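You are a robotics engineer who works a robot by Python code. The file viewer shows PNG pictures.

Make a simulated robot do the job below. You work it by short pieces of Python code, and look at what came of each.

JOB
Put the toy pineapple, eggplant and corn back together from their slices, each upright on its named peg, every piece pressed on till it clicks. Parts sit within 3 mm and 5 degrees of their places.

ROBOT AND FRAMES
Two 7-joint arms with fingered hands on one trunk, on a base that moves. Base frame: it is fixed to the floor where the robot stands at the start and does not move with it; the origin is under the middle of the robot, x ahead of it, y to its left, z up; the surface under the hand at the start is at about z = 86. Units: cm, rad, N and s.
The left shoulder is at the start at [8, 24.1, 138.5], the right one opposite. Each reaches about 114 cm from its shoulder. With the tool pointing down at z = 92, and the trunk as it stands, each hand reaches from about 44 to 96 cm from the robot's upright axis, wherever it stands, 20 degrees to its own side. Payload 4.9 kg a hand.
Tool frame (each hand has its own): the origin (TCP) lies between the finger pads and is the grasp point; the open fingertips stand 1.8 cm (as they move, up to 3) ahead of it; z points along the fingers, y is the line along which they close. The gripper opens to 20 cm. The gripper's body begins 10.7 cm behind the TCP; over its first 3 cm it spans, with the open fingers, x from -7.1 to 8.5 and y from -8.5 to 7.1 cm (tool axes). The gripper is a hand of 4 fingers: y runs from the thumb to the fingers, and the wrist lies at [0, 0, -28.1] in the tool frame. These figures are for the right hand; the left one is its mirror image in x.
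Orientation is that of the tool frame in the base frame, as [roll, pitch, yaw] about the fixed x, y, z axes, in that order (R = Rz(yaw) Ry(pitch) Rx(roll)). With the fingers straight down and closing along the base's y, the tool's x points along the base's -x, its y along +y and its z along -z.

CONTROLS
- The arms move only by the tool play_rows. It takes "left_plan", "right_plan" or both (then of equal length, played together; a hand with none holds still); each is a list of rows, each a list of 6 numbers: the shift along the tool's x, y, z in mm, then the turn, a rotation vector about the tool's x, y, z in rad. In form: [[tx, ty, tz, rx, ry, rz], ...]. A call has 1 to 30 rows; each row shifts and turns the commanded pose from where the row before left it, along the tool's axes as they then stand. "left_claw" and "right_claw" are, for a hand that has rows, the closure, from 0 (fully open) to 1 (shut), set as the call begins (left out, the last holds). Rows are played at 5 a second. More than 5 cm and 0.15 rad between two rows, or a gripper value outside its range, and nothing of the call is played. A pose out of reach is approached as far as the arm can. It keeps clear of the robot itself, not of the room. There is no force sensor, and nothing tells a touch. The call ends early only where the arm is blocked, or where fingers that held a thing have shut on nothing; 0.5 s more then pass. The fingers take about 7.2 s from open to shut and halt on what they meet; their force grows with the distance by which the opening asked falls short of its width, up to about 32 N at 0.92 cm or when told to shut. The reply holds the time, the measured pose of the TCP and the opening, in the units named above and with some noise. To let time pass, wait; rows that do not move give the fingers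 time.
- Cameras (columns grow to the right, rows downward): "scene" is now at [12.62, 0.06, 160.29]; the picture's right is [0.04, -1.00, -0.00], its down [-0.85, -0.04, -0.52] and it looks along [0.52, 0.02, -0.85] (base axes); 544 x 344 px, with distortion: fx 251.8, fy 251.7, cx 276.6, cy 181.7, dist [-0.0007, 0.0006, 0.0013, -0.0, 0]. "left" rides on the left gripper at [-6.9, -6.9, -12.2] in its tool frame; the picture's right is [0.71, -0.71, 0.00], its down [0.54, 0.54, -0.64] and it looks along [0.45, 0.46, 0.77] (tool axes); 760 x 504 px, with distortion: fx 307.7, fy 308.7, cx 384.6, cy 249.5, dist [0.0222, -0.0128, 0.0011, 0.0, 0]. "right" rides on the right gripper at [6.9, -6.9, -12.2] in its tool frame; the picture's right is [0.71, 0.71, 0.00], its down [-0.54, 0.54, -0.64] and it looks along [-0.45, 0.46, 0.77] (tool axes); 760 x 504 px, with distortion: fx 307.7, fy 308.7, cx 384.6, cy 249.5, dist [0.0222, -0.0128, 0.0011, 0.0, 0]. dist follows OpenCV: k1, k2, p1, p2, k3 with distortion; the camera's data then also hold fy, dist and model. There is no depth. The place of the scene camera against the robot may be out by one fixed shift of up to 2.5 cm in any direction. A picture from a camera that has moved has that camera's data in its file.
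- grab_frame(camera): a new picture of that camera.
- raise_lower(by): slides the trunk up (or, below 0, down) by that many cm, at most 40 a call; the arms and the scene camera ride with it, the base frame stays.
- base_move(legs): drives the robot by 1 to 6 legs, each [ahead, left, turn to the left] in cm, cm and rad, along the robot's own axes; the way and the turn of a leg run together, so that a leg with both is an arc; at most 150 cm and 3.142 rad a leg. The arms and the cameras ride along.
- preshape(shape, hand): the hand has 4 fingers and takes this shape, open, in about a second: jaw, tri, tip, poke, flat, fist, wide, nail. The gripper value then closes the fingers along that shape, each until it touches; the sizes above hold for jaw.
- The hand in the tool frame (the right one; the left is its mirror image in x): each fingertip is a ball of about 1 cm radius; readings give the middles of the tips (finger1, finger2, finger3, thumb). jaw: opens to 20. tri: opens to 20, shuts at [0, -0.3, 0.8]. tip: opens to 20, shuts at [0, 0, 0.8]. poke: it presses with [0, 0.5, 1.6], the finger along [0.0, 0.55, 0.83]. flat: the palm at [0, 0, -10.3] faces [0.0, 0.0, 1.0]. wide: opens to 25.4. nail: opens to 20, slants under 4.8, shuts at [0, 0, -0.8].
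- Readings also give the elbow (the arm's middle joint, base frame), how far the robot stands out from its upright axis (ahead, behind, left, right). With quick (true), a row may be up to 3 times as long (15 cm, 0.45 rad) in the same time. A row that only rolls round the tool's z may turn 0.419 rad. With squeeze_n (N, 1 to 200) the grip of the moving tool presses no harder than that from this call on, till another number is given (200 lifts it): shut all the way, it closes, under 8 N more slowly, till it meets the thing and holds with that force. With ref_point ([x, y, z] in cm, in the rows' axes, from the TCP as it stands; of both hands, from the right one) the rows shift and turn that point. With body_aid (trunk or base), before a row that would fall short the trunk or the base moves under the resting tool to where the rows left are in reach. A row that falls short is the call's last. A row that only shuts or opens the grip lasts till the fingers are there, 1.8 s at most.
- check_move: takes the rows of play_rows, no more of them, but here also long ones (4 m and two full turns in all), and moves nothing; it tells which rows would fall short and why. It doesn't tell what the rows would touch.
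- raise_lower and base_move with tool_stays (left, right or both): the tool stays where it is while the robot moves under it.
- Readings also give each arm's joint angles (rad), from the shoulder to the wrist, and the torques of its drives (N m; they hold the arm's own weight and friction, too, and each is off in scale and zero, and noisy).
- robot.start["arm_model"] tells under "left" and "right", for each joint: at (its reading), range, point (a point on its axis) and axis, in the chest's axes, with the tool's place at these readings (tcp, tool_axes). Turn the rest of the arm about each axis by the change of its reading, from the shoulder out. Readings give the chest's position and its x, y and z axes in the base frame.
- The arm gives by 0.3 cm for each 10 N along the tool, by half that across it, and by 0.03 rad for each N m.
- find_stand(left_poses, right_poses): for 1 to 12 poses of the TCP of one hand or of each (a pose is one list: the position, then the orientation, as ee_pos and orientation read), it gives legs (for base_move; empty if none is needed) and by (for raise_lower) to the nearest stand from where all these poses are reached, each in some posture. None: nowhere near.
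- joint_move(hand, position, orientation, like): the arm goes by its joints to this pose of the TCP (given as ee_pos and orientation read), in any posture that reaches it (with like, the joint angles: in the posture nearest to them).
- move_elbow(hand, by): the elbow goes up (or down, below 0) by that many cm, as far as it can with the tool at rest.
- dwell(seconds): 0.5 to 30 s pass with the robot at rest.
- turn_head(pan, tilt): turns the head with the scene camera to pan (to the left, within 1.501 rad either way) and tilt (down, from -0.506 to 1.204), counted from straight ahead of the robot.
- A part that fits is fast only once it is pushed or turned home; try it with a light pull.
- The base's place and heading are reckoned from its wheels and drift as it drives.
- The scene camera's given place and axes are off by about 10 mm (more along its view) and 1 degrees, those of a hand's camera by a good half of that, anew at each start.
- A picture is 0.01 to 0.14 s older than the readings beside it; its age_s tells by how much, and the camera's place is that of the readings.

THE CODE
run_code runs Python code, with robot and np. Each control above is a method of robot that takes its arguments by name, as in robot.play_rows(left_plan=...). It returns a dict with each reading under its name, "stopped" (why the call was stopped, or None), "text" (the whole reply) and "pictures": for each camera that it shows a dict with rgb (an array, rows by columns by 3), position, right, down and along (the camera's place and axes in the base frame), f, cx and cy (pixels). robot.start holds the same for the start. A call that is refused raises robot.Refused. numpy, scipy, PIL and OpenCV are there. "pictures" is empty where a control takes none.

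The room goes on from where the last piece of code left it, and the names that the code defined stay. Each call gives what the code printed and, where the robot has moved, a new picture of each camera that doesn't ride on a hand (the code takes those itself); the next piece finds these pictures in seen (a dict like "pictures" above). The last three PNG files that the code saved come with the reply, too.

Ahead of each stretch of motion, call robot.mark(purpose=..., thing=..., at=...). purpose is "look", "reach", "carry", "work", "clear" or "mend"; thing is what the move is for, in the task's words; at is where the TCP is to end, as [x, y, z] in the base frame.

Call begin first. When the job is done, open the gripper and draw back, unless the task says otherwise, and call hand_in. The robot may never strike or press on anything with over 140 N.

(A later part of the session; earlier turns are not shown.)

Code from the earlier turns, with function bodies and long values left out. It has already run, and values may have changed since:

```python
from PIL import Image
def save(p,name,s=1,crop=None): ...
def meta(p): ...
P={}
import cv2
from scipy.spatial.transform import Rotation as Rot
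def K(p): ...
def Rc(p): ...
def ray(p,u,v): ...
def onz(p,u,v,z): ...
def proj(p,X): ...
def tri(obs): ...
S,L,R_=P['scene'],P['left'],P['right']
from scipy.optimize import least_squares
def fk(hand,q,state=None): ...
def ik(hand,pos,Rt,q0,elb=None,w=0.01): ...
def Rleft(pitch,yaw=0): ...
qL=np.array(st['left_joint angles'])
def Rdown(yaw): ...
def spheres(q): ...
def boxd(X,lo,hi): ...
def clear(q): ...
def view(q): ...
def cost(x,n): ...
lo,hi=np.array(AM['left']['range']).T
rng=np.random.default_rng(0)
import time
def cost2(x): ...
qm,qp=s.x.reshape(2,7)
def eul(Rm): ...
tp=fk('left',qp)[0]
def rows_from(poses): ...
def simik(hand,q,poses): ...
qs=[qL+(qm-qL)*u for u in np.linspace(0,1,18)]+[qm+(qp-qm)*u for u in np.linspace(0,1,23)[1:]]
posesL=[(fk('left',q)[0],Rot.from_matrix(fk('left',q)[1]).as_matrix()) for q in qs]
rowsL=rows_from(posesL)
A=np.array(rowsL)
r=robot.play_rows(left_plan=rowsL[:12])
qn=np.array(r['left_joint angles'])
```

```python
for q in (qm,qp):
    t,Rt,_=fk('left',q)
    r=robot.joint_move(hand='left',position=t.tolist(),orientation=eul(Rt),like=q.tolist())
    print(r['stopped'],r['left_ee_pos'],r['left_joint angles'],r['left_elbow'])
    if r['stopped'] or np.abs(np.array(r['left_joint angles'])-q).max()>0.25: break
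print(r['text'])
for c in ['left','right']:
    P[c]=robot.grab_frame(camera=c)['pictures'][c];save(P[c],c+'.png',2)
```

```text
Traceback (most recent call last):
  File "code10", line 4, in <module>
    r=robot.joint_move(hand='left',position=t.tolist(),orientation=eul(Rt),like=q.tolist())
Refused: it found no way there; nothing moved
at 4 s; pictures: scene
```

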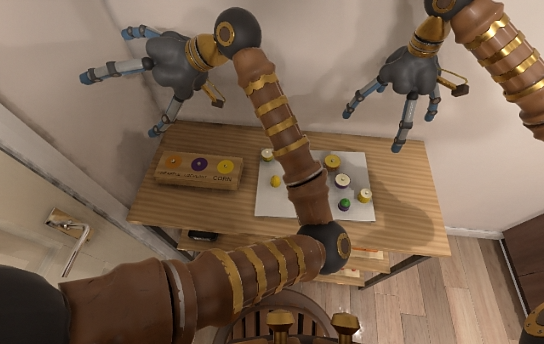

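```python
def cost3(x):
    res=[]
    for a,b in [(qn,x),(x,qp)]:
        for s in np.linspace(0.1,1,10): res+=list(np.maximum(0,5-clear(a+(b-a)*s)))
        res+=list(0.3*(b-a))
    res+=list(np.maximum(0,9-clear(x)))
    return res
cands=[]
for x0 in [qm,(qm+qp)/2,[-.3,.3,.2,2.1,-1.7,-.6,-.5],[-.3,-.3,.2,2.2,-1.9,-.6,-.8]]:
    s=least_squares(cost3,x0,bounds=(lo+.1,hi-.1),max_nfev=60);x=s.x;cands.append(x)
    print(s.cost,x)
    for a,b in [(qn,x),(x,qp)]:
      for u in np.linspace(.25,1,4):
        qq=a+(b-a)*u;X,r_,t,Rt,pts=spheres(qq);print('    ',t,Rt[:,2],pts[3],pts[5],clear(qq).min().round(1),clear(qq).argmin())
print(eul(fk('left',qm)[1]),eul(fk('left',qn)[1]),r['left_orientation'])
```

```text
0.6522651970408571 [-0.66  0.47  0.3   2.23 -1.81 -1.72 -0.75]
     [ 57.05  35.63 127.22] [ 0.12  0.91 -0.39] [ 27.73  -2.68 108.5 ] [ 53.62  10.07 138.29] 5.5 0
     [ 55.7   35.97 130.2 ] [ 0.11  0.95 -0.3 ] [ 28.76   1.89 105.61] [ 52.6    9.41 138.72] 5.9 0
     [ 54.23  35.44 131.39] [ 0.1   0.97 -0.22] [ 28.67   6.44 102.9 ] [ 51.35   8.22 137.6 ] 7.2 0
     [ 52.67  34.41 130.87] [ 0.1   0.98 -0.15] [ 27.47  10.74 100.43] [ 49.83   6.82 135.16] 9.0 7
     [ 49.87  35.22 129.26] [0.1  0.93 0.36] [15.73 20.2  94.55] [ 47.18   9.14 119.24] 5.1 7
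     [ 48.28  31.97 124.22] [0.33 0.65 0.69] [ 1.74 28.28 94.32] [ 39.12  13.74 104.93] 5.8 1
     [ 44.97  27.28 113.46] [0.68 0.29 0.67] [-12.51  33.77  99.82] [25.92 19.04 94.57] 6.8 9
     [35.67 23.34 98.82] [0.95 0.   0.31] [-24.82  36.08 110.34] [ 9.02 23.31 90.01] 4.5 2
3.5389506579624372 [-0.58 -0.24  0.25  2.21 -2.76 -1.34  1.18]
     [ 52.47  38.89 131.03] [-0.04  1.   -0.04] [ 25.15   2.55 103.18] [ 53.57  10.86 132.23] 4.8 7
     [ 47.34  37.1  136.43] [-0.15  0.9   0.4 ] [21.01 12.69 97.19] [ 51.6   11.73 125.2 ] 4.0 7
     [ 43.15  31.42 137.05] [-0.15  0.65  0.74] [13.36 21.86 94.08] [ 47.38  13.14 116.17] 5.1 7
     [ 38.92  24.45 133.24] [-0.04  0.34  0.94] [ 3.   28.69 94.2 ] [ 40.01  14.86 106.88] 8.0 8
     [ 41.65  23.69 126.92] [0.26 0.22 0.94] [-4.35 32.19 96.18] [ 34.21  17.53 100.56] 7.9 10
     [ 42.53  23.32 118.56] [0.56 0.12 0.82] [-11.67  34.62  99.6 ] [26.95 20.04 95.44] 7.3 10
     [ 40.73  23.3  108.85] [0.79 0.04 0.61] [-18.61  35.91 104.38] [18.44 22.07 91.83] 5.8 2
     [35.67 23.34 98.82] [0.95 0.   0.31] [-24.82  36.08 110.34] [ 9.02 23.31 90.01] 4.5 2
0.6211201070635008 [-0.48  0.35  0.09  2.21 -2.17 -1.38 -0.85]
     [ 56.46  37.31 131.61] [ 0.09  0.97 -0.24] [ 28.31  -1.22 107.63] [ 53.8   10.18 138.3 ] 5.3 0
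     [ 54.03  37.33 138.14] [0.04 1.   0.01] [ 29.1    4.85 104.  ] [ 52.85   9.29 137.73] 7.4 1
     [ 51.6   35.05 141.71] [0.   0.97 0.25] [ 27.96  10.64 100.73] [ 51.5    7.84 134.77] 7.4 1
     [ 49.39  31.52 142.43] [-0.    0.9   0.44] [25.01 15.64 97.93] [ 49.5    6.31 130.09] 9.0 7
     [ 50.06  28.51 134.78] [0.17 0.7  0.7 ] [12.37 22.33 93.95] [ 45.36   8.92 115.22] 5.0 7
     [ 49.19  25.66 124.41] [0.45 0.44 0.78] [-1.16 28.38 94.84] [ 36.65  13.18 102.61] 5.5 8
     [ 44.94  23.78 111.81] [0.74 0.2  0.64] [-14.05  33.11 100.51] [24.11 18.27 93.82] 5.3 9
     [35.67 23.34 98.82] [0.95 0.   0.31] [-24.82  36.08 110.34] [ 9.02 23.31 90.01] 4.5 2
3.538950656130765 [-0.58 -0.24  0.25  2.21 -2.76 -1.34  1.18]
     [ 52.47  38.89 131.03] [-0.04  1.   -0.04] [ 25.15   2.55 103.18] [ 53.57  10.86 132.23] 4.8 7
     [ 47.34  37.1  136.43] [-0.15  0.9   0.4 ] [21.01 12.69 97.19] [ 51.6   11.73 125.2 ] 4.0 7
     [ 43.15  31.42 137.05] [-0.15  0.65  0.74] [13.36 21.86 94.08] [ 47.38  13.14 116.17] 5.1 7
     [ 38.92  24.45 133.24] [-0.04  0.34  0.94] [ 3.   28.69 94.2 ] [ 40.01  14.86 106.88] 8.0 8
     [ 41.65  23.69 126.92] [0.26 0.22 0.94] [-4.35 32.19 96.18] [ 34.21  17.53 100.56] 7.9 10
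     [ 42.53  23.32 118.56] [0.56 0.12 0.82] [-11.67  34.62  99.6 ] [26.95 20.04 95.44] 7.3 10
     [ 40.73  23.3  108.85] [0.79 0.04 0.61] [-18.61  35.91 104.38] [18.44 22.07 91.83] 5.8 2
     [35.67 23.34 98.82] [0.95 0.   0.31] [-24.82  36.08 110.34] [ 9.02 23.31 90.01] 4.5 2
[1.9851685183546373, -1.2118195418292925, 2.4756321916557003] [2.242666354011158, -0.6675797366701854, 2.530401872297243] [2.246, -0.669, 2.531]
at 4 s; pictures: none, as the robot has not moved
```

```python
def jm(q):
    t,Rt,_=fk('left',q)
    try:
        r=robot.joint_move(hand='left',position=t.tolist(),orientation=eul(Rt),like=list(map(float,q)))
    except robot.Refused as e:
        print('refused',e);return None
    print(r['stopped'],r['left_ee_pos'],r['left_joint angles'],r['left_elbow']);return r
r1=jm(cands[0])
if r1 and not r1['stopped'] and np.abs(np.array(r1['left_joint angles'])-cands[0]).max()<0.25:
    r1=jm(qp)
```

```text
None [52.66, 34.58, 130.91] [-1.426, 1.159, 1.408, 2.25, -2.334, -0.888, -0.323] [18.07, -16.17, 121.42]
at 5 s; pictures: scene
```

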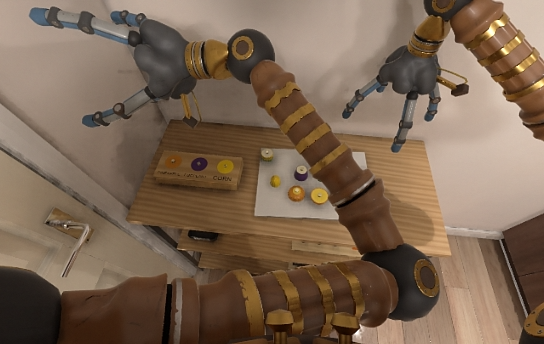

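```python
r=robot.move_elbow(hand='left',by=-24)
print(r['stopped'],r['left_ee_pos'],r['left_joint angles'],r['left_elbow'],r['chest position']);print(r['text'][:300])
qn=np.array(r['left_joint angles'])
qa=np.array([-.15,0,0,2.1,-2.6,-1.0,-1.0]);qb=np.array([-.2,-.98,0,2.14,-2.85,-.8,-1.0])
qs=[qn+(qa-qn)*u for u in np.linspace(0,1,13)]+[qa+(qb-qa)*u for u in np.linspace(0,1,13)[1:]]
posesL=[(fk('left',q)[0],Rot.from_matrix(fk('left',q)[1]).as_matrix()) for q in qs]
rowsL=rows_from(posesL);A=np.array(rowsL)
print(np.linalg.norm(A[:,:3],axis=1).max(),np.linalg.norm(A[:,3:],axis=1).max(),view(qb))
for q in simik('left',qn,posesL)[::2]: print(q,fk('left',q)[0],fk('left',q)[2][3],clear(q).min().round(1),clear(q).argmin())
```

```text
None [52.68, 34.6, 130.87] [-0.642, 0.461, 0.29, 2.248, -1.806, -1.721, -0.764] [27.73, 11.17, 100.5] [0.67, -0.12, 138.51]
clock: 8.4
left_ee_pos: [52.68, 34.6, 130.87]
left_orientation: [2.022, -1.206, 2.617]
left_grip_width: 19.97
left_shape: jaw
left_fingertips: [[-10.98, -0.04, 0.86], [0.04, 10.95, 0.83], [11.06, -0.03, 0.79], [0.01, -10.98, 0.81]]
left_joint angles: [-0.642, 0.461, 0.29, 2.248, -1.806, -1.721, -0.7
37.191237092183236 0.14010858092585196 (array([[422.63, 248.5 ],
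       [291.71, 237.88],
       [438.08, 112.36],
       [286.86, 102.2 ]]), array([ 20.73,  24.84, 104.68]))
[-0.64  0.46  0.29  2.25 -1.81 -1.72 -0.76] [ 52.05  34.79 131.02] [ 27.47  11.07 100.32] 8.6 0
[-0.59  0.39  0.28  2.22 -1.94 -1.59 -0.8 ] [ 50.53  36.73 133.83] [25.71 13.66 98.7 ] 7.6 1
[-0.54  0.31  0.27  2.2  -2.08 -1.46 -0.83] [ 49.54  37.15 136.37] [23.56 16.04 97.27] 4.7 1
[-0.5   0.24  0.27  2.17 -2.22 -1.34 -0.87] [ 49.35  36.28 138.23] [21.06 18.2  96.06] 3.6 1
[-0.47  0.16  0.27  2.15 -2.35 -1.22 -0.9 ] [ 50.1   34.46 139.02] [18.27 20.15 95.08] 3.9 1
[-0.45  0.08  0.27  2.12 -2.48 -1.11 -0.94] [ 51.73  32.07 138.43] [15.26 21.92 94.35] 5.4 1
[-0.43 -0.    0.28  2.1  -2.6  -1.   -1.  ] [ 54.04  29.52 136.29] [12.08 23.54 93.89] 6.0 7
[-0.45 -0.17  0.26  2.11 -2.59 -0.99 -1.05] [ 53.42  28.13 129.67] [ 5.2  26.67 93.85] 5.9 10
[-0.46 -0.34  0.21  2.11 -2.57 -0.98 -1.11] [ 51.81  26.92 123.07] [-1.46 29.79 95.06] 6.5 10
[-0.46 -0.5   0.16  2.12 -2.56 -0.97 -1.16] [ 49.21  25.92 116.62] [-7.78 32.66 97.42] 4.4 10
[-0.45 -0.66  0.11  2.13 -2.56 -0.95 -1.2 ] [ 45.61  25.16 110.49] [-13.63  35.17 100.81] 7.6 10
[-0.45 -0.82  0.06  2.13 -2.56 -0.92 -1.23] [ 41.05  24.68 104.85] [-18.91  37.33 105.13] 4.4 2
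[-0.44 -0.98  0.01  2.14 -2.57 -0.89 -1.26] [35.59 24.48 99.86] [-23.47  39.18 110.29] 5.2 10
at 8 s; pictures: scene
```

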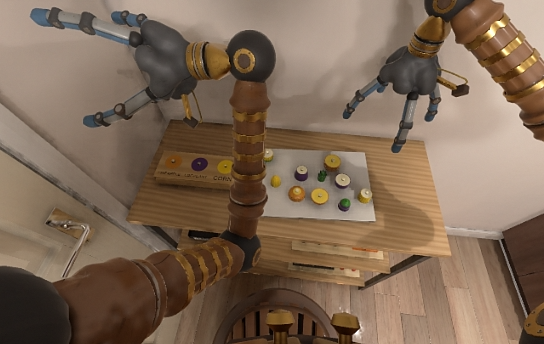

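```python
qa=np.array([-.2,0,0,2.15,-2.6,-.8,-1.0]);qb=np.array([-.2,-.98,0,2.14,-2.85,-.8,-1.0])
qs=[qn+(qa-qn)*u for u in np.linspace(0,1,15)]+[qa+(qb-qa)*u for u in np.linspace(0,1,13)[1:]]
posesL=[(fk('left',q)[0],Rot.from_matrix(fk('left',q)[1]).as_matrix()) for q in qs]
rowsL=rows_from(posesL);A=np.array(rowsL)
print(np.linalg.norm(A[:,:3],axis=1).max(),np.linalg.norm(A[:,3:],axis=1).max())
qq=qn
for a,b in [(0,16),(16,22),(22,26)]:
    cl=min(clear(q).min() for q in simik('left',qq,posesL[a:b+1]));print('predicted clearance',cl)
    if cl<3: break
    r=robot.play_rows(left_plan=rowsL[a:b]);qq=np.array(r['left_joint angles'])
    print(r['stopped'],r['left_ee_pos'],qq,r['left_elbow'],clear(qq).min())
    if r['stopped']: break
print(r['text'])
for c in ['left','right']:
    P[c]=robot.grab_frame(camera=c)['pictures'][c];save(P[c],c+'.png',2)
```

```text
38.085245805702804 0.12755908272945268
predicted clearance 4.6634327648662675
None [56.6, 24.06, 130.47] [-0.41 -0.17  0.19  2.15 -2.6  -0.81 -1.04] [5.41, 26.04, 93.91] 6.268797833214755
predicted clearance 5.350854611208591
None [47.36, 23.46, 109.9] [-0.48 -0.66  0.12  2.14 -2.54 -0.88 -1.21] [-13.1, 35.91, 100.47] 7.50194932297201
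predicted clearance 3.887407568806305
None [36.08, 24.19, 99.63] [-0.51 -0.98  0.01  2.14 -2.51 -0.92 -1.33] [-22.33, 41.2, 110.14] 4.674803630860197
clock: 15.8
left_ee_pos: [36.08, 24.19, 99.63]
left_orientation: [-1.111, 0.664, -1.258]
left_grip_width: 19.97
left_shape: jaw
left_fingertips: [[-10.98, -0.04, 0.86], [0.04, 10.95, 0.83], [11.06, -0.03, 0.79], [0.01, -10.98, 0.81]]
left_joint angles: [-0.511, -0.976, 0.012, 2.136, -2.51, -0.918, -1.326]
left_joint torques: [1.19, -14.66, 2.63, 12.92, -0.95, -1.72, -0.11]
left_elbow: [-22.33, 41.2, 110.14]
right_ee_pos: [62.24, -26.92, 112.08]
right_orientation: [3.141, -0.002, -3.141]
right_grip_width: 20.0
right_shape: jaw
right_fingertips: [[10.85, -0.02, 0.83], [0.01, 10.93, 0.78], [-10.88, -0.01, 0.8], [0.08, -11.03, 0.73]]
right_joint angles: [0.916, 1.199, -1.236, 1.981, 1.337, -2.011, -0.623]
right_joint torques: [0.71, 26.89, 14.1, 2.75, 0.03, -0.11, 0.15]
right_elbow: [36.51, -55.21, 123.46]
left joints allow a turn about the tool's z of: [1.92, -4.887]
trunk travel left (down, up): [-40.3, 43.7]
robot x, y, heading: [0.16, -0.09, 0.001]
stands out: [74.3, 30.9, 49.1, 64.4]
chest position: [0.23, -0.05, 138.4]
chest axes: [[1.0, 0.0, -0.0018], [0.0, 1.0, 0.0004], [0.0018, -0.0004, 1.0]]
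head pan, tilt: [0.044, 1.021]
at 16 s; pictures: scene, left.png, right.png
```

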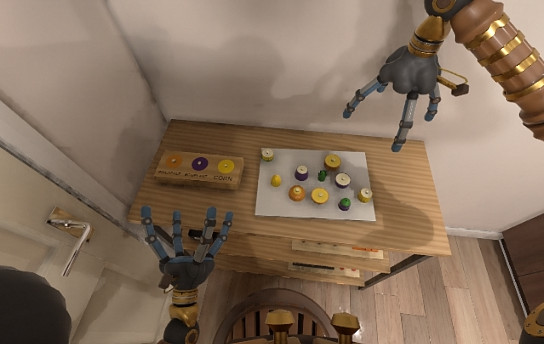

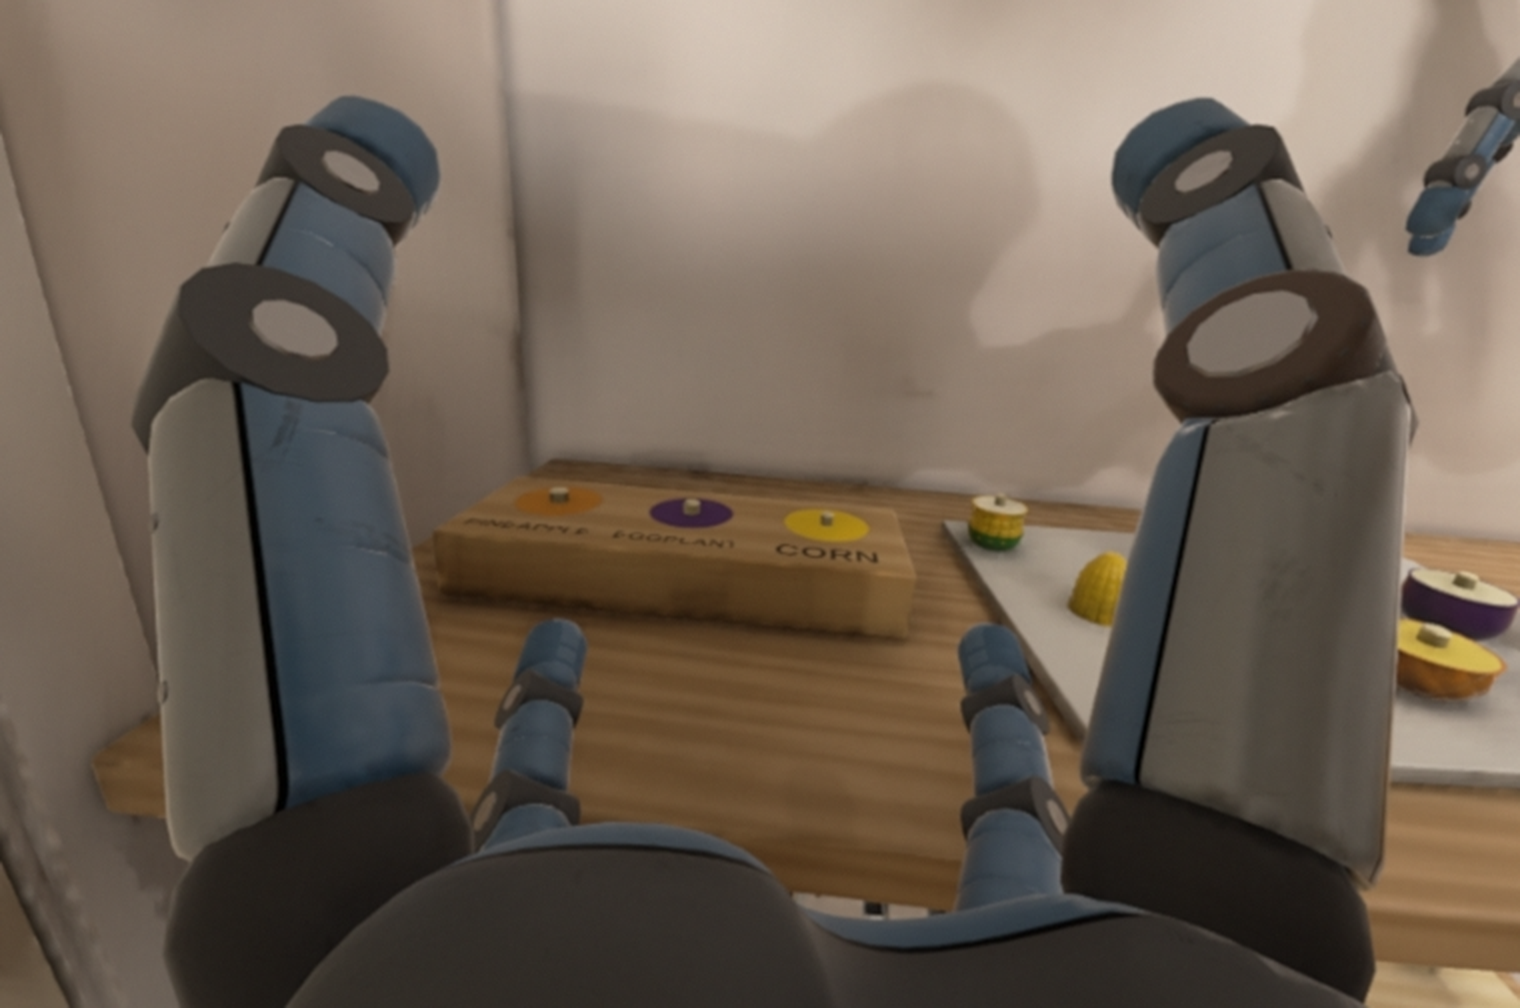

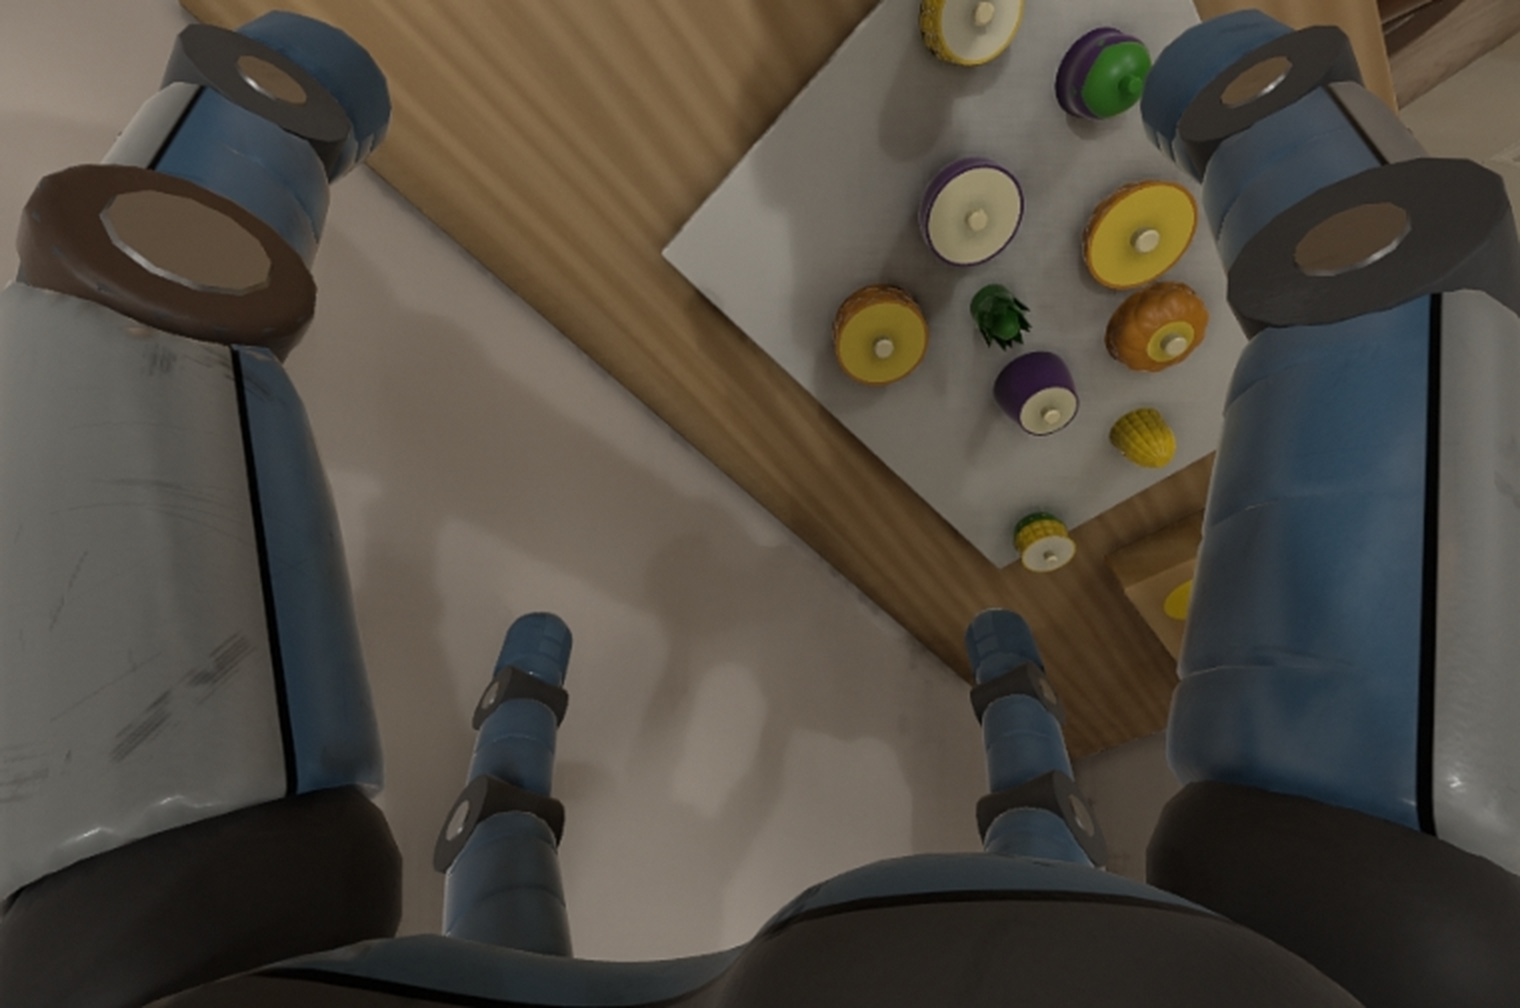

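```python
def snap(c,n=4):
    ps=[robot.grab_frame(camera=c)['pictures'][c] for i in range(n)]
    p=dict(ps[-1]);p['rgb']=np.mean([np.asarray(x['rgb'],float) for x in ps],0)
    for k in ['position','right','down','along']: p[k]=np.mean([x[k] for x in ps],0)
    p['sd']=np.std([x['position'] for x in ps],0)
    return p
t0=time.time()
S1,L1,R1=snap('scene'),snap('left'),snap('right'); print(time.time()-t0, R1['sd'])
for n,a,b in [('pine',(538,364),(559,490)),('egg',(633,269),(692,502)),('corn',(752,152),(827,514))]:
    print(n,tri([(L,a[0]/2,a[1]/2),(L1,b[0]/2,b[1]/2)]))
print('board corner',tri([(L,902/2,184/2),(L1,914/2,574/2)]))
print('cornbot',tri([(R1,1050/2,556/2),(L1,1000/2,496/2)]))
print('eggbot',tri([(R1,977/2,220/2),(L1,1467/2,576/2)]))
print('pinebot',tri([(R1,1147/2,240/2),(L1,1436/2,629/2)]))
print('mat corner',tri([(R1,1002/2,568/2),(L1,944/2,521/2)]))
save(S1,'a.png',9,(245,135,390,230))
save(L1,'b.png',5,(460,220,760,400))
save(L1,'c.png',6,(210,220,470,330))
```

```text
4.38348388671875 [0. 0. 0.]
pine (array([58.69, 37.28, 91.27]), [0.36, 0.36])
egg (array([58.03, 28.71, 91.11]), [0.31, 0.31])
corn (array([57.3 , 20.12, 90.99]), [0.23, 0.23])
board corner (array([50.73, 15.93, 90.3 ]), [0.09, 0.09])
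cornbot (array([64.15,  6.22, 90.31]), [0.24, 0.24])
eggbot (array([ 54.6 , -19.05,  90.07]), [0.33, 0.33])
pinebot (array([ 48.71, -11.28,  89.47]), [0.43, 0.43])
mat corner (array([68.69,  8.66, 86.59]), [0.03, 0.03])
at 16 s; pictures: a.png, b.png, c.png
```

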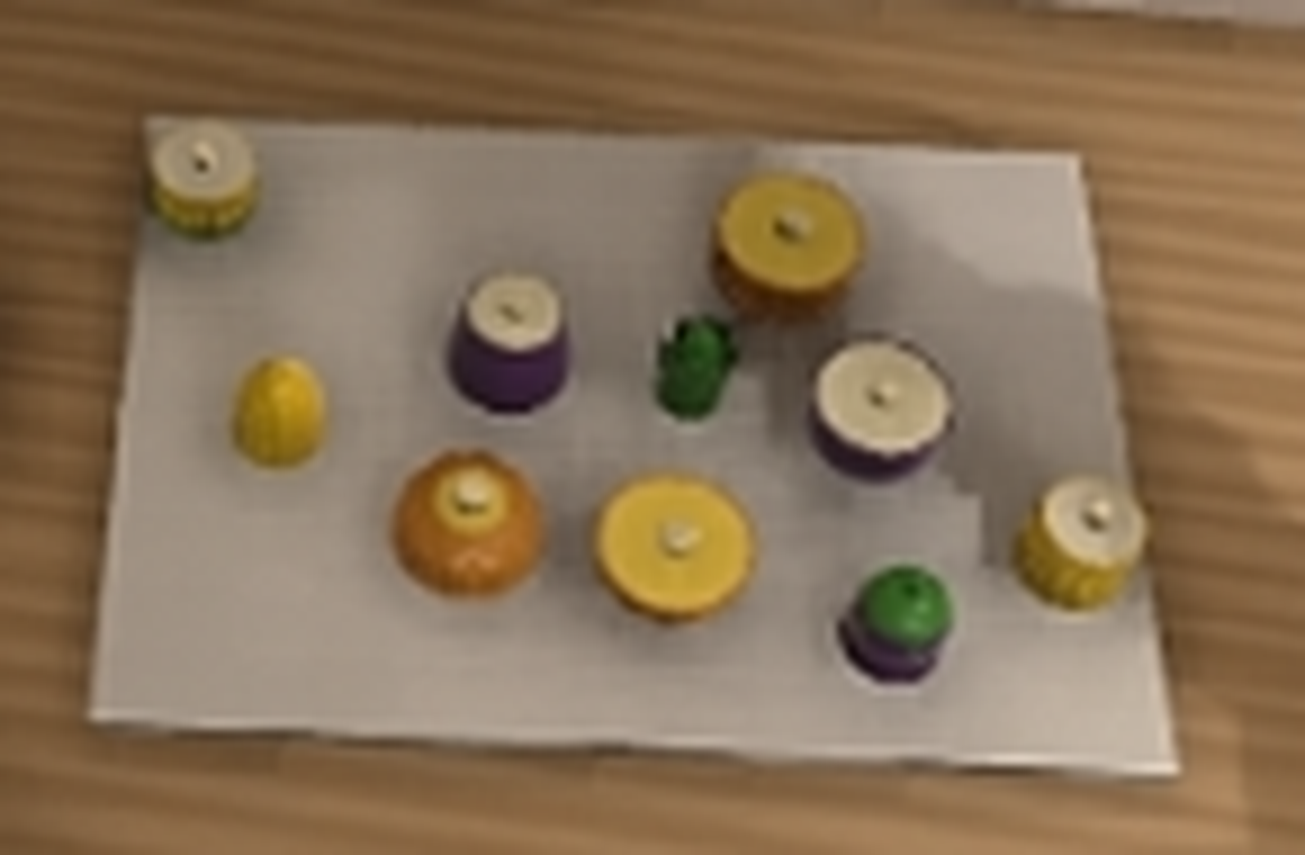

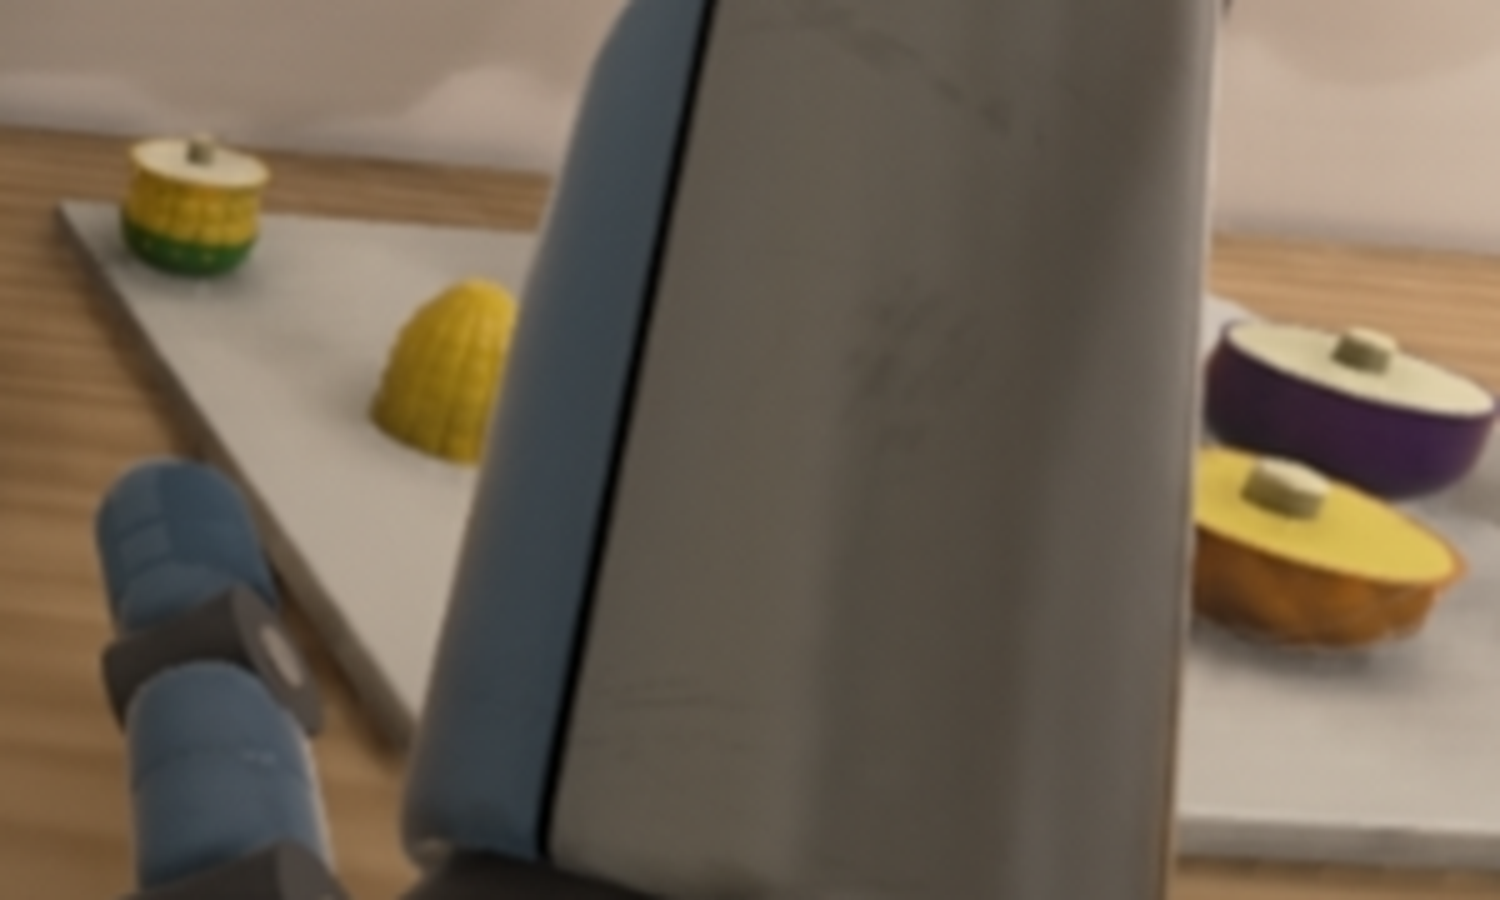

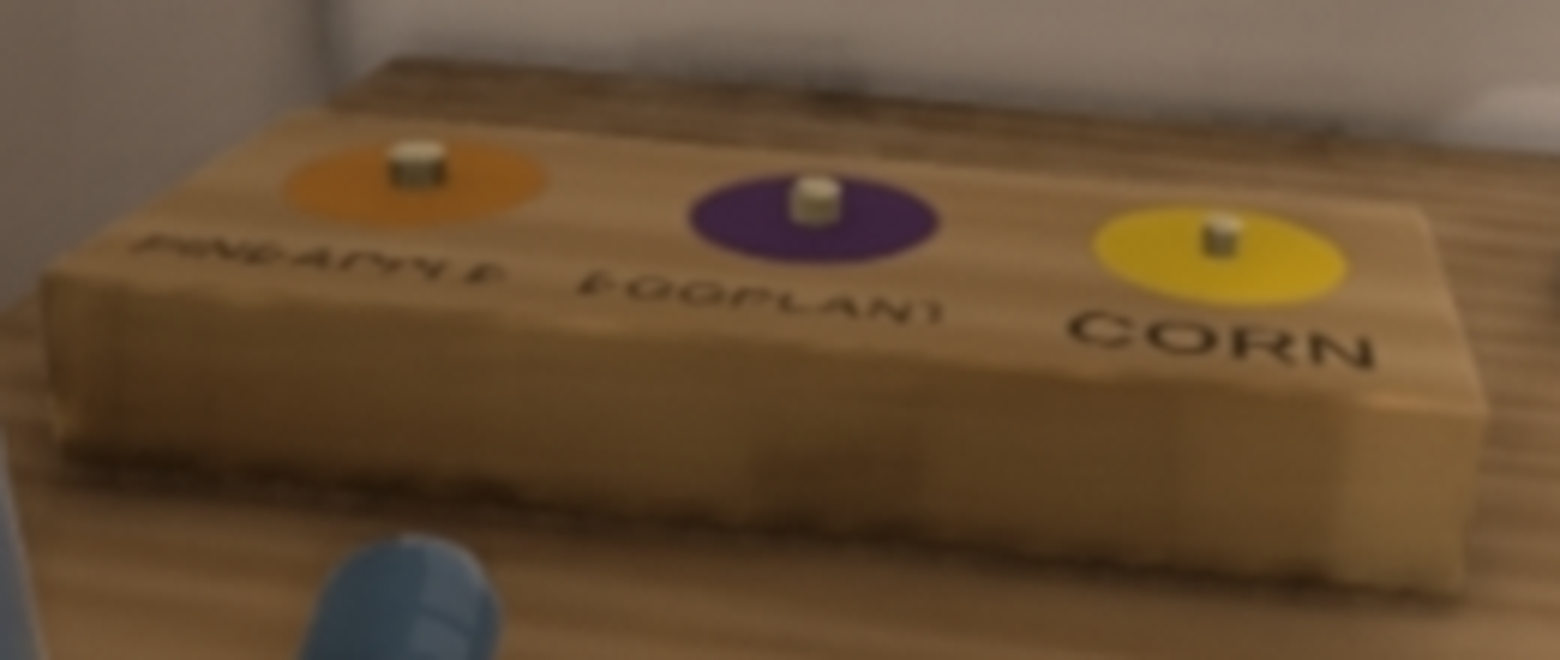

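```python
last=r
def pose(r=None):
    r=r or last
    return np.array(r['right_ee_pos'],float),Rot.from_euler('xyz',r['right_orientation']).as_matrix()
def yawof(Rm): return np.degrees(np.arctan2(-Rm[0,1],Rm[1,1]))
def report(r):
    p,Rm=pose(r)
    print('stop',r['stopped'],'t',r['clock'],'pos',p,'yaw %.1f'%yawof(Rm),'tilt',np.degrees(Rm[:2,2]),'w',r['right_grip_width'])
    print('  tips',r['right_fingertips'],'\n  q',r['right_joint angles'],'tau',r['right_joint torques'],'elb',r['right_elbow'],'chest',r['chest position'])
def play(rows,**k):
    global last
    last=robot.play_rows(right_plan=rows,**k);LOG.append(last);report(last);return last
LOG=[]
def path_rows(wps,yaw,n=None,v=2.5,blend=0,start=None):
    p0,R0=start or pose();R1=Rdown(np.radians(yaw)) if np.isscalar(yaw) else yaw
    W=np.array([p0]+[np.array(w,float) for w in wps])
    pts=[W[0]]
    for i in range(1,len(W)-1):
        a,b,c=W[i-1:i+2];la,lc=np.linalg.norm(a-b),np.linalg.norm(c-b)
        A=b+(a-b)/la*min(blend,la*.5);C=b+(c-b)/lc*min(blend,lc*.5)
        pts+=[(1-t)**2*A+2*t*(1-t)*b+t*t*C for t in np.linspace(0,1,10)]
    pts=np.array(pts+[W[-1]]);d=np.r_[0,np.cumsum(np.linalg.norm(np.diff(pts,axis=0),axis=1))]
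    rv=Rot.from_matrix(R0.T@R1).as_rotvec()
    n=n or int(min(30,max(2,np.ceil(1.3*d[-1]/v),np.ceil(1.3*np.linalg.norm(rv)/.12))))
    u=np.linspace(0,1,n+1);u=0.4*u+0.6*(3*u*u-2*u**3)
    return rows_from([(np.array([np.interp(s*d[-1],d,pts[:,j]) for j in range(3)]),R0@Rot.from_rotvec(rv*s).as_matrix()) for s in u])
def go(wps,yaw,n=None,v=2.5,blend=4,**k): return play(path_rows(wps,yaw,n,v,blend),**k)
V={'R1':R1};R1['pose']=pose()
def shot(name,c='right'):
    p=snap(c,3);p['pose']=pose();V[name]=p;return p
robot.mark(purpose='reach',thing='pineapple bottom slice',at=[48.6,-11.7,88.8])
go([[48.6,-11.7,99]],35,n=20,right_claw=0.6)
save(shot('R2'),'right.png',2);save(snap('left',1),'left.png',2)
```

```text
stop None t 21.0 pos [ 48.45 -11.52  99.03] yaw 34.8 tilt [-0.02  0.03] w 8.13
  tips [[4.97, 0.07, 0.89], [0.0, 5.06, 0.86], [-5.03, -0.02, 0.73], [-0.01, -5.0, 0.82]] 
  q [0.805, 1.321, -1.735, 2.276, 1.272, -1.611, -0.691] tau [-0.11, 24.12, 12.99, 3.95, 0.1, -0.36, 0.03] elb [41.14, -52.5, 126.59] chest [0.21, 0.0, 138.42]
at 21 s; pictures: scene, right.png, left.png
```

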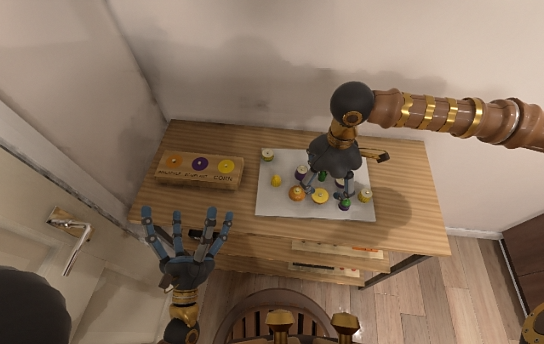

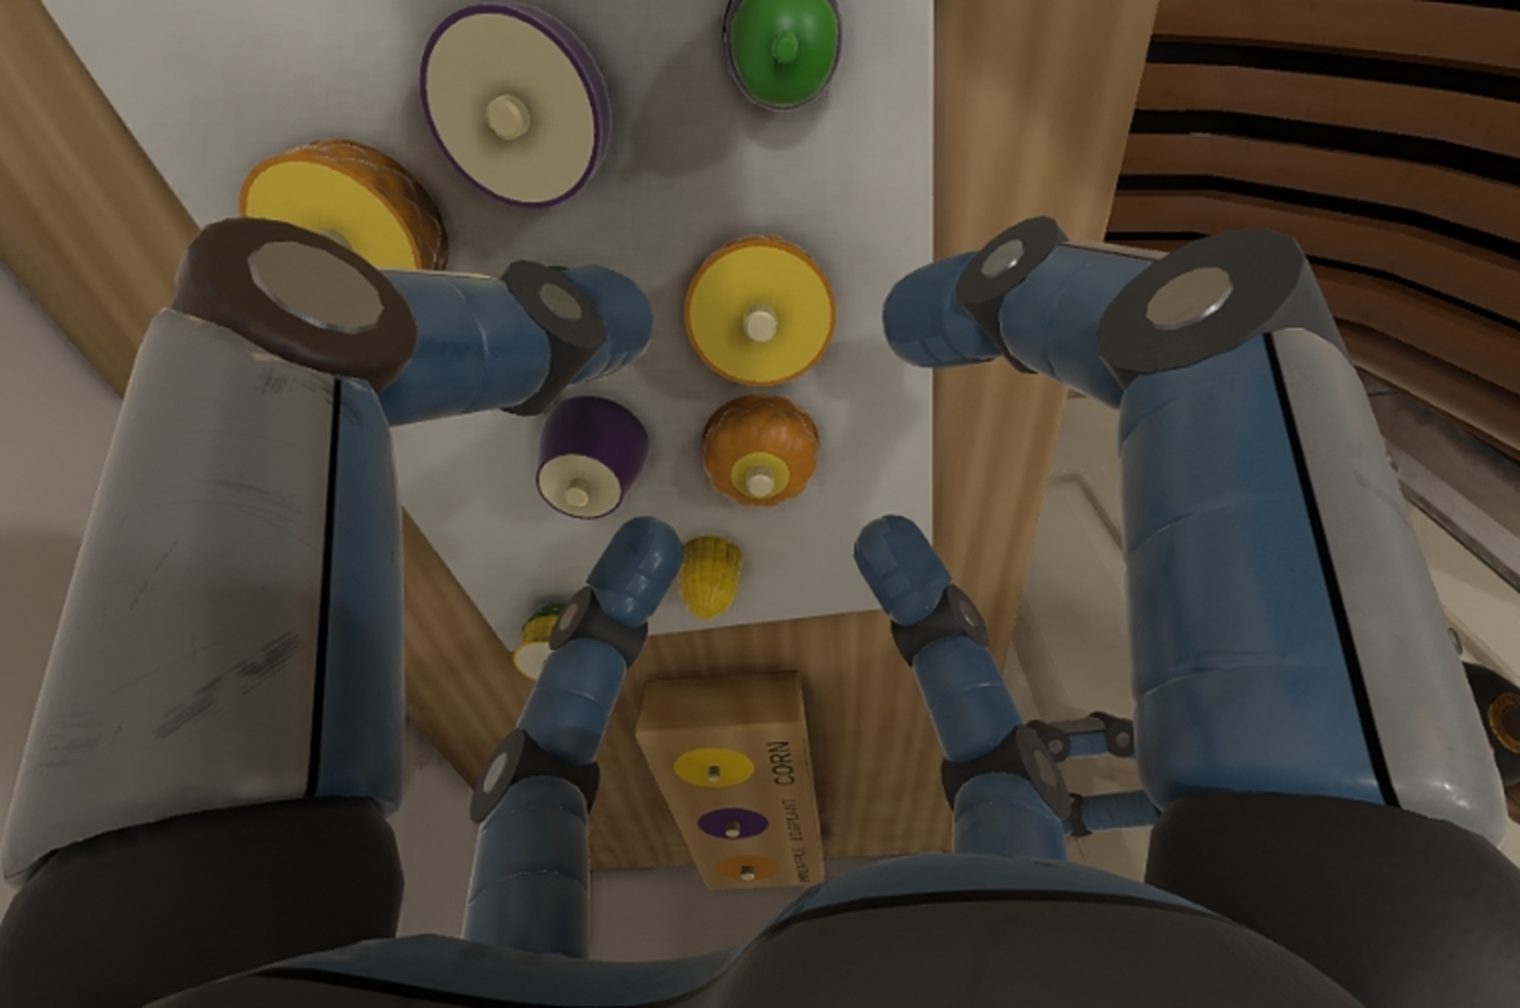

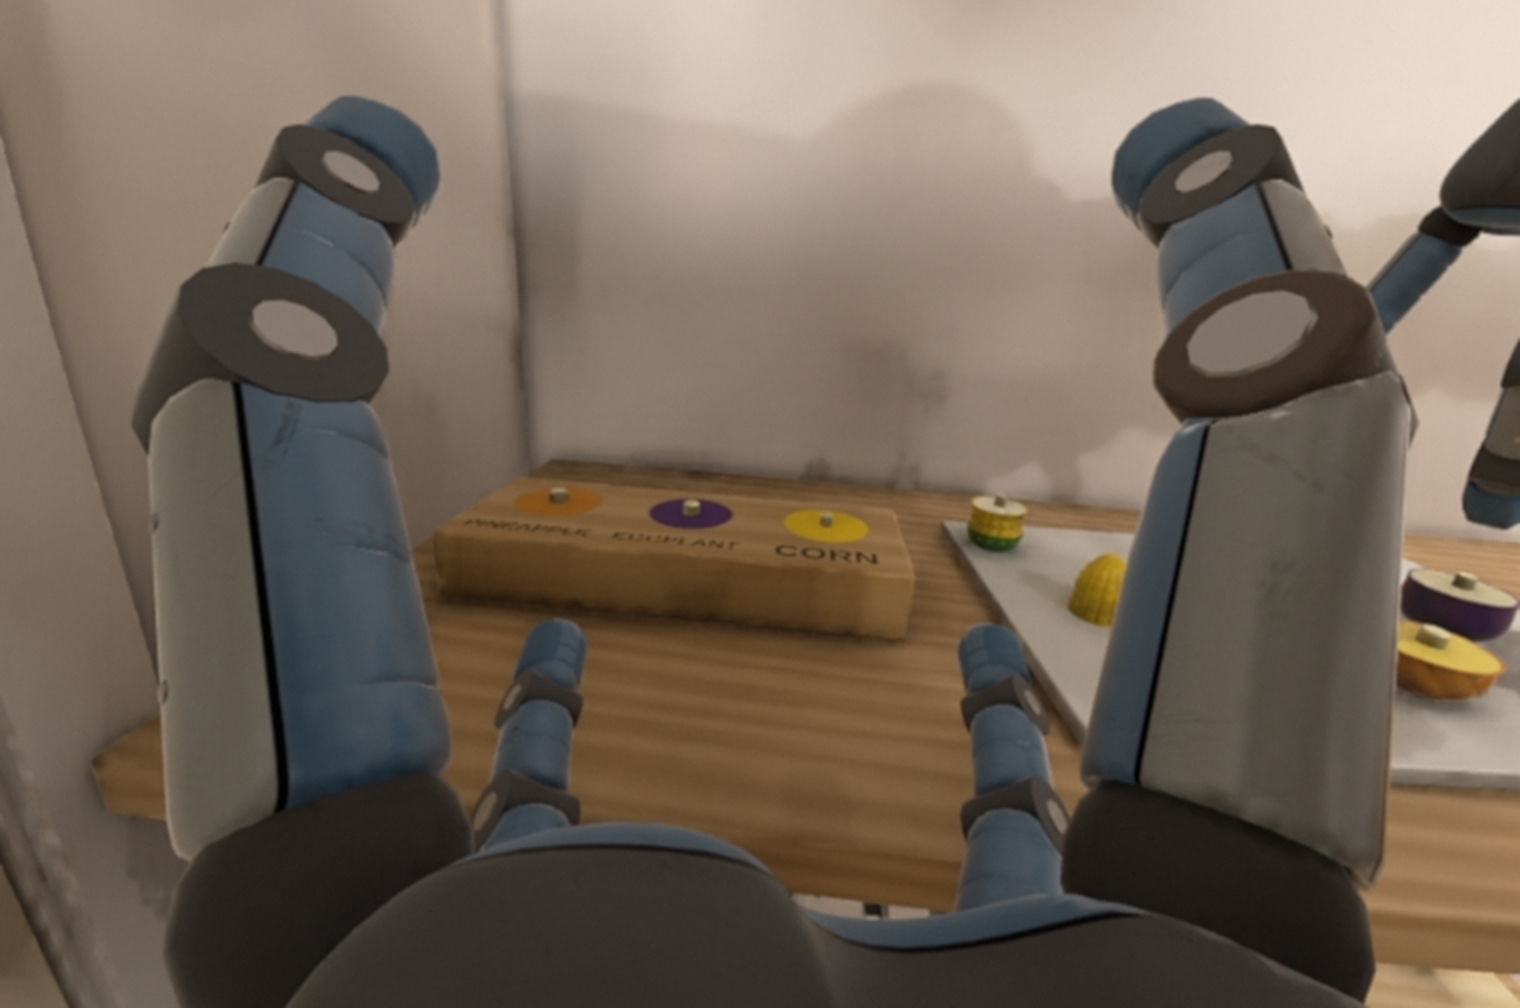

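```python
from scipy.ndimage import map_coordinates, gaussian_filter1d
from PIL import ImageDraw
MT=np.zeros(6)
def cam(p,m=None):
    m=MT if m is None else m
    R0=Rc(p);R1=R0@Rot.from_rotvec(m[3:]).as_matrix();q=dict(p)
    q['position']=np.array(p['position'])+R0@m[:3];q['right'],q['down'],q['along']=R1.T;return q
def circ(c,n=72,k=1):
    a=np.linspace(0,2*np.pi,n,endpoint=False);return np.c_[c[0]+k*c[3]*np.cos(a),c[1]+k*c[3]*np.sin(a),np.full(n,c[2])]
def backz(p,uv,z):
    x=cv2.undistortPoints(np.array(uv,float).reshape(-1,1,2),K(p),np.array(p['dist'],float))[:,0]
    d=np.c_[x,np.ones(len(x))]@Rc(p).T;o=np.array(p['position']);return o+d*((z-o[2])/d[:,2])[:,None]
def samp(p,uv): return np.stack([map_coordinates(p['rgb'][...,k],[uv[...,1],uv[...,0]],order=1,mode='nearest') for k in range(3)],-1)
def edges(p,c,thr=28,k0=.72,k1=1.3,it=2,n=90):
    pc=cam(p);c=np.array(c,float)
    for _ in range(it):
        A=proj(pc,circ(c,n,k0));B=proj(pc,circ(c,n,k1));inner=np.median(samp(p,A),0);E=[]
        for a,b in zip(A,B):
            m=max(8,int(np.linalg.norm(b-a)*5));uv=a+(b-a)*np.linspace(0,1,m)[:,None];col=samp(p,uv)
            if np.linalg.norm(col[0]-inner)>thr: continue
            dist=np.linalg.norm(col-col[0],axis=1);i=np.argmax(dist>thr)
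            if dist[i]<=thr: continue
            pk=dist[i:i+9].max();j=np.argmax(dist>pk/2);f=(pk/2-dist[j-1])/(dist[j]-dist[j-1]);e=uv[j-1]+f*(uv[j]-uv[j-1])
            if 1<e[0]<758 and 1<e[1]<502: E.append(e)
        E=np.array(E);X=backz(pc,E,c[2])
        best=None
        for t in range(150):
            Q=X[rng.choice(len(X),3,replace=False),:2]
            try: s=np.linalg.solve(np.c_[2*Q,np.ones(3)],(Q**2).sum(1))
            except Exception: continue
            rr=np.sqrt(s[2]+s[0]**2+s[1]**2);ok=abs(np.linalg.norm(X[:,:2]-s[:2],axis=1)-rr)<.05
            if abs(rr/c[3]-1)<.25 and(best is None or ok.sum()>best.sum()): best=ok
        f=lambda x,Y:np.linalg.norm(Y[:,:2]-x[:2],axis=1)-x[2]
        x=least_squares(f,c[[0,1,3]],args=(X[best],)).x;ok=abs(f(x,X))<.08;x=least_squares(f,x,args=(X[ok],)).x
        c[[0,1,3]]=x;k0=max(k0,.8) if c[3]>1.6 else k0
    return c,E[ok],f(x,X[ok]).std()
OBS={};C={}
def observe(v,name,c=None,**k):
    c=C[name] if c is None else c
    try: cc,E,sd=edges(V[v],c,**k)
    except Exception as e: print(v,name,'failed',e);return
    print(v,name,cc,len(E),round(sd,3));OBS[v,name]=E;C.setdefault(name,cc);return cc
def show(v,name='right.png',crop=(180,0,580,450),s=3,extra=[]):
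    p=V[v];im=Image.fromarray(p['rgb'].astype(np.uint8)).crop(crop);im=im.resize((im.width*s,im.height*s),Image.LANCZOS);d=ImageDraw.Draw(im)
    def dots(E,col):
        for u,w in E: x,y=(u+.5-crop[0])*s,(w+.5-crop[1])*s;d.ellipse([x-1,y-1,x+1,y+1],fill=col)
    for (vv,n),E in OBS.items():
        if vv==v: dots(E,'red')
    for X in extra: dots(proj(cam(p),X),'cyan')
    im.save(name)
init=dict(pinebot=[48.4,-11.6,88.8,2.7],pinemid=[62.2,-17.4,90,2.6],eggbot=[54.4,-19.3,89.4,2.5],eggmid=[57.5,-6.4,90.6,1.7],cornbot=[64.1,6.2,89.6,2.0],cornmid=[49.5,-26.5,90,1.9],pinetop=[49.9,-4.6,89.3,1.4])
for n,c in init.items(): observe('R1',n,c)
for n in ['pinebot','pinemid','eggbot','eggmid','pinetop']: observe('R2',n)
for n,c in dict(dC=[57.3,20.1,90.3,2.6]).items(): observe('R2',n,c)
show('R1','a.png',(390,0,640,300),4);show('R2','b.png',(100,0,500,450),3)
for v in V:
    p,Rm=V[v]['pose'];print(Rm.T@(V[v]['position']-p),(Rm.T@Rc(V[v])).round(4).tolist())
```

```text
R1 pinebot [ 48.44 -11.56  88.8    2.65] 90 0.016
R1 pinemid [ 62.23 -17.31  90.     2.57] 90 0.02
R1 eggbot [ 54.38 -19.26  89.4    2.39] 76 0.009
R1 eggmid [57.51 -6.52 90.6   1.7 ] 90 0.018
R1 cornbot [64.17  6.3  89.6   1.97] 89 0.018
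R1 cornmid [ 49.58 -26.52  90.     1.66] 26 0.005
R1 pinetop [49.93 -4.68 89.3   1.32] 64 0.017
R2 pinebot [ 48.94 -11.43  88.8    2.69] 64 0.008
R2 pinemid [ 63.29 -16.47  90.     2.25] 14 0.037
R2 eggbot [ 55.12 -19.35  89.4    2.45] 90 0.007
R2 eggmid [57.85 -6.12 90.6   1.72] 90 0.012
R2 pinetop [50.27 -4.36 89.3   1.32] 48 0.014
R2 dC [58.1  19.69 90.3   2.77] 90 0.022
[  6.95  -6.91 -12.24] [[0.707, -0.5424, -0.4538], [0.7072, 0.5416, 0.4544], [-0.0007, -0.6422, 0.7665]]
[  6.83  -6.96 -12.3 ] [[0.7086, -0.5393, -0.4551], [0.7056, 0.5427, 0.4556], [0.0012, -0.6439, 0.7651]]
at 21 s; pictures: a.png, b.png
```

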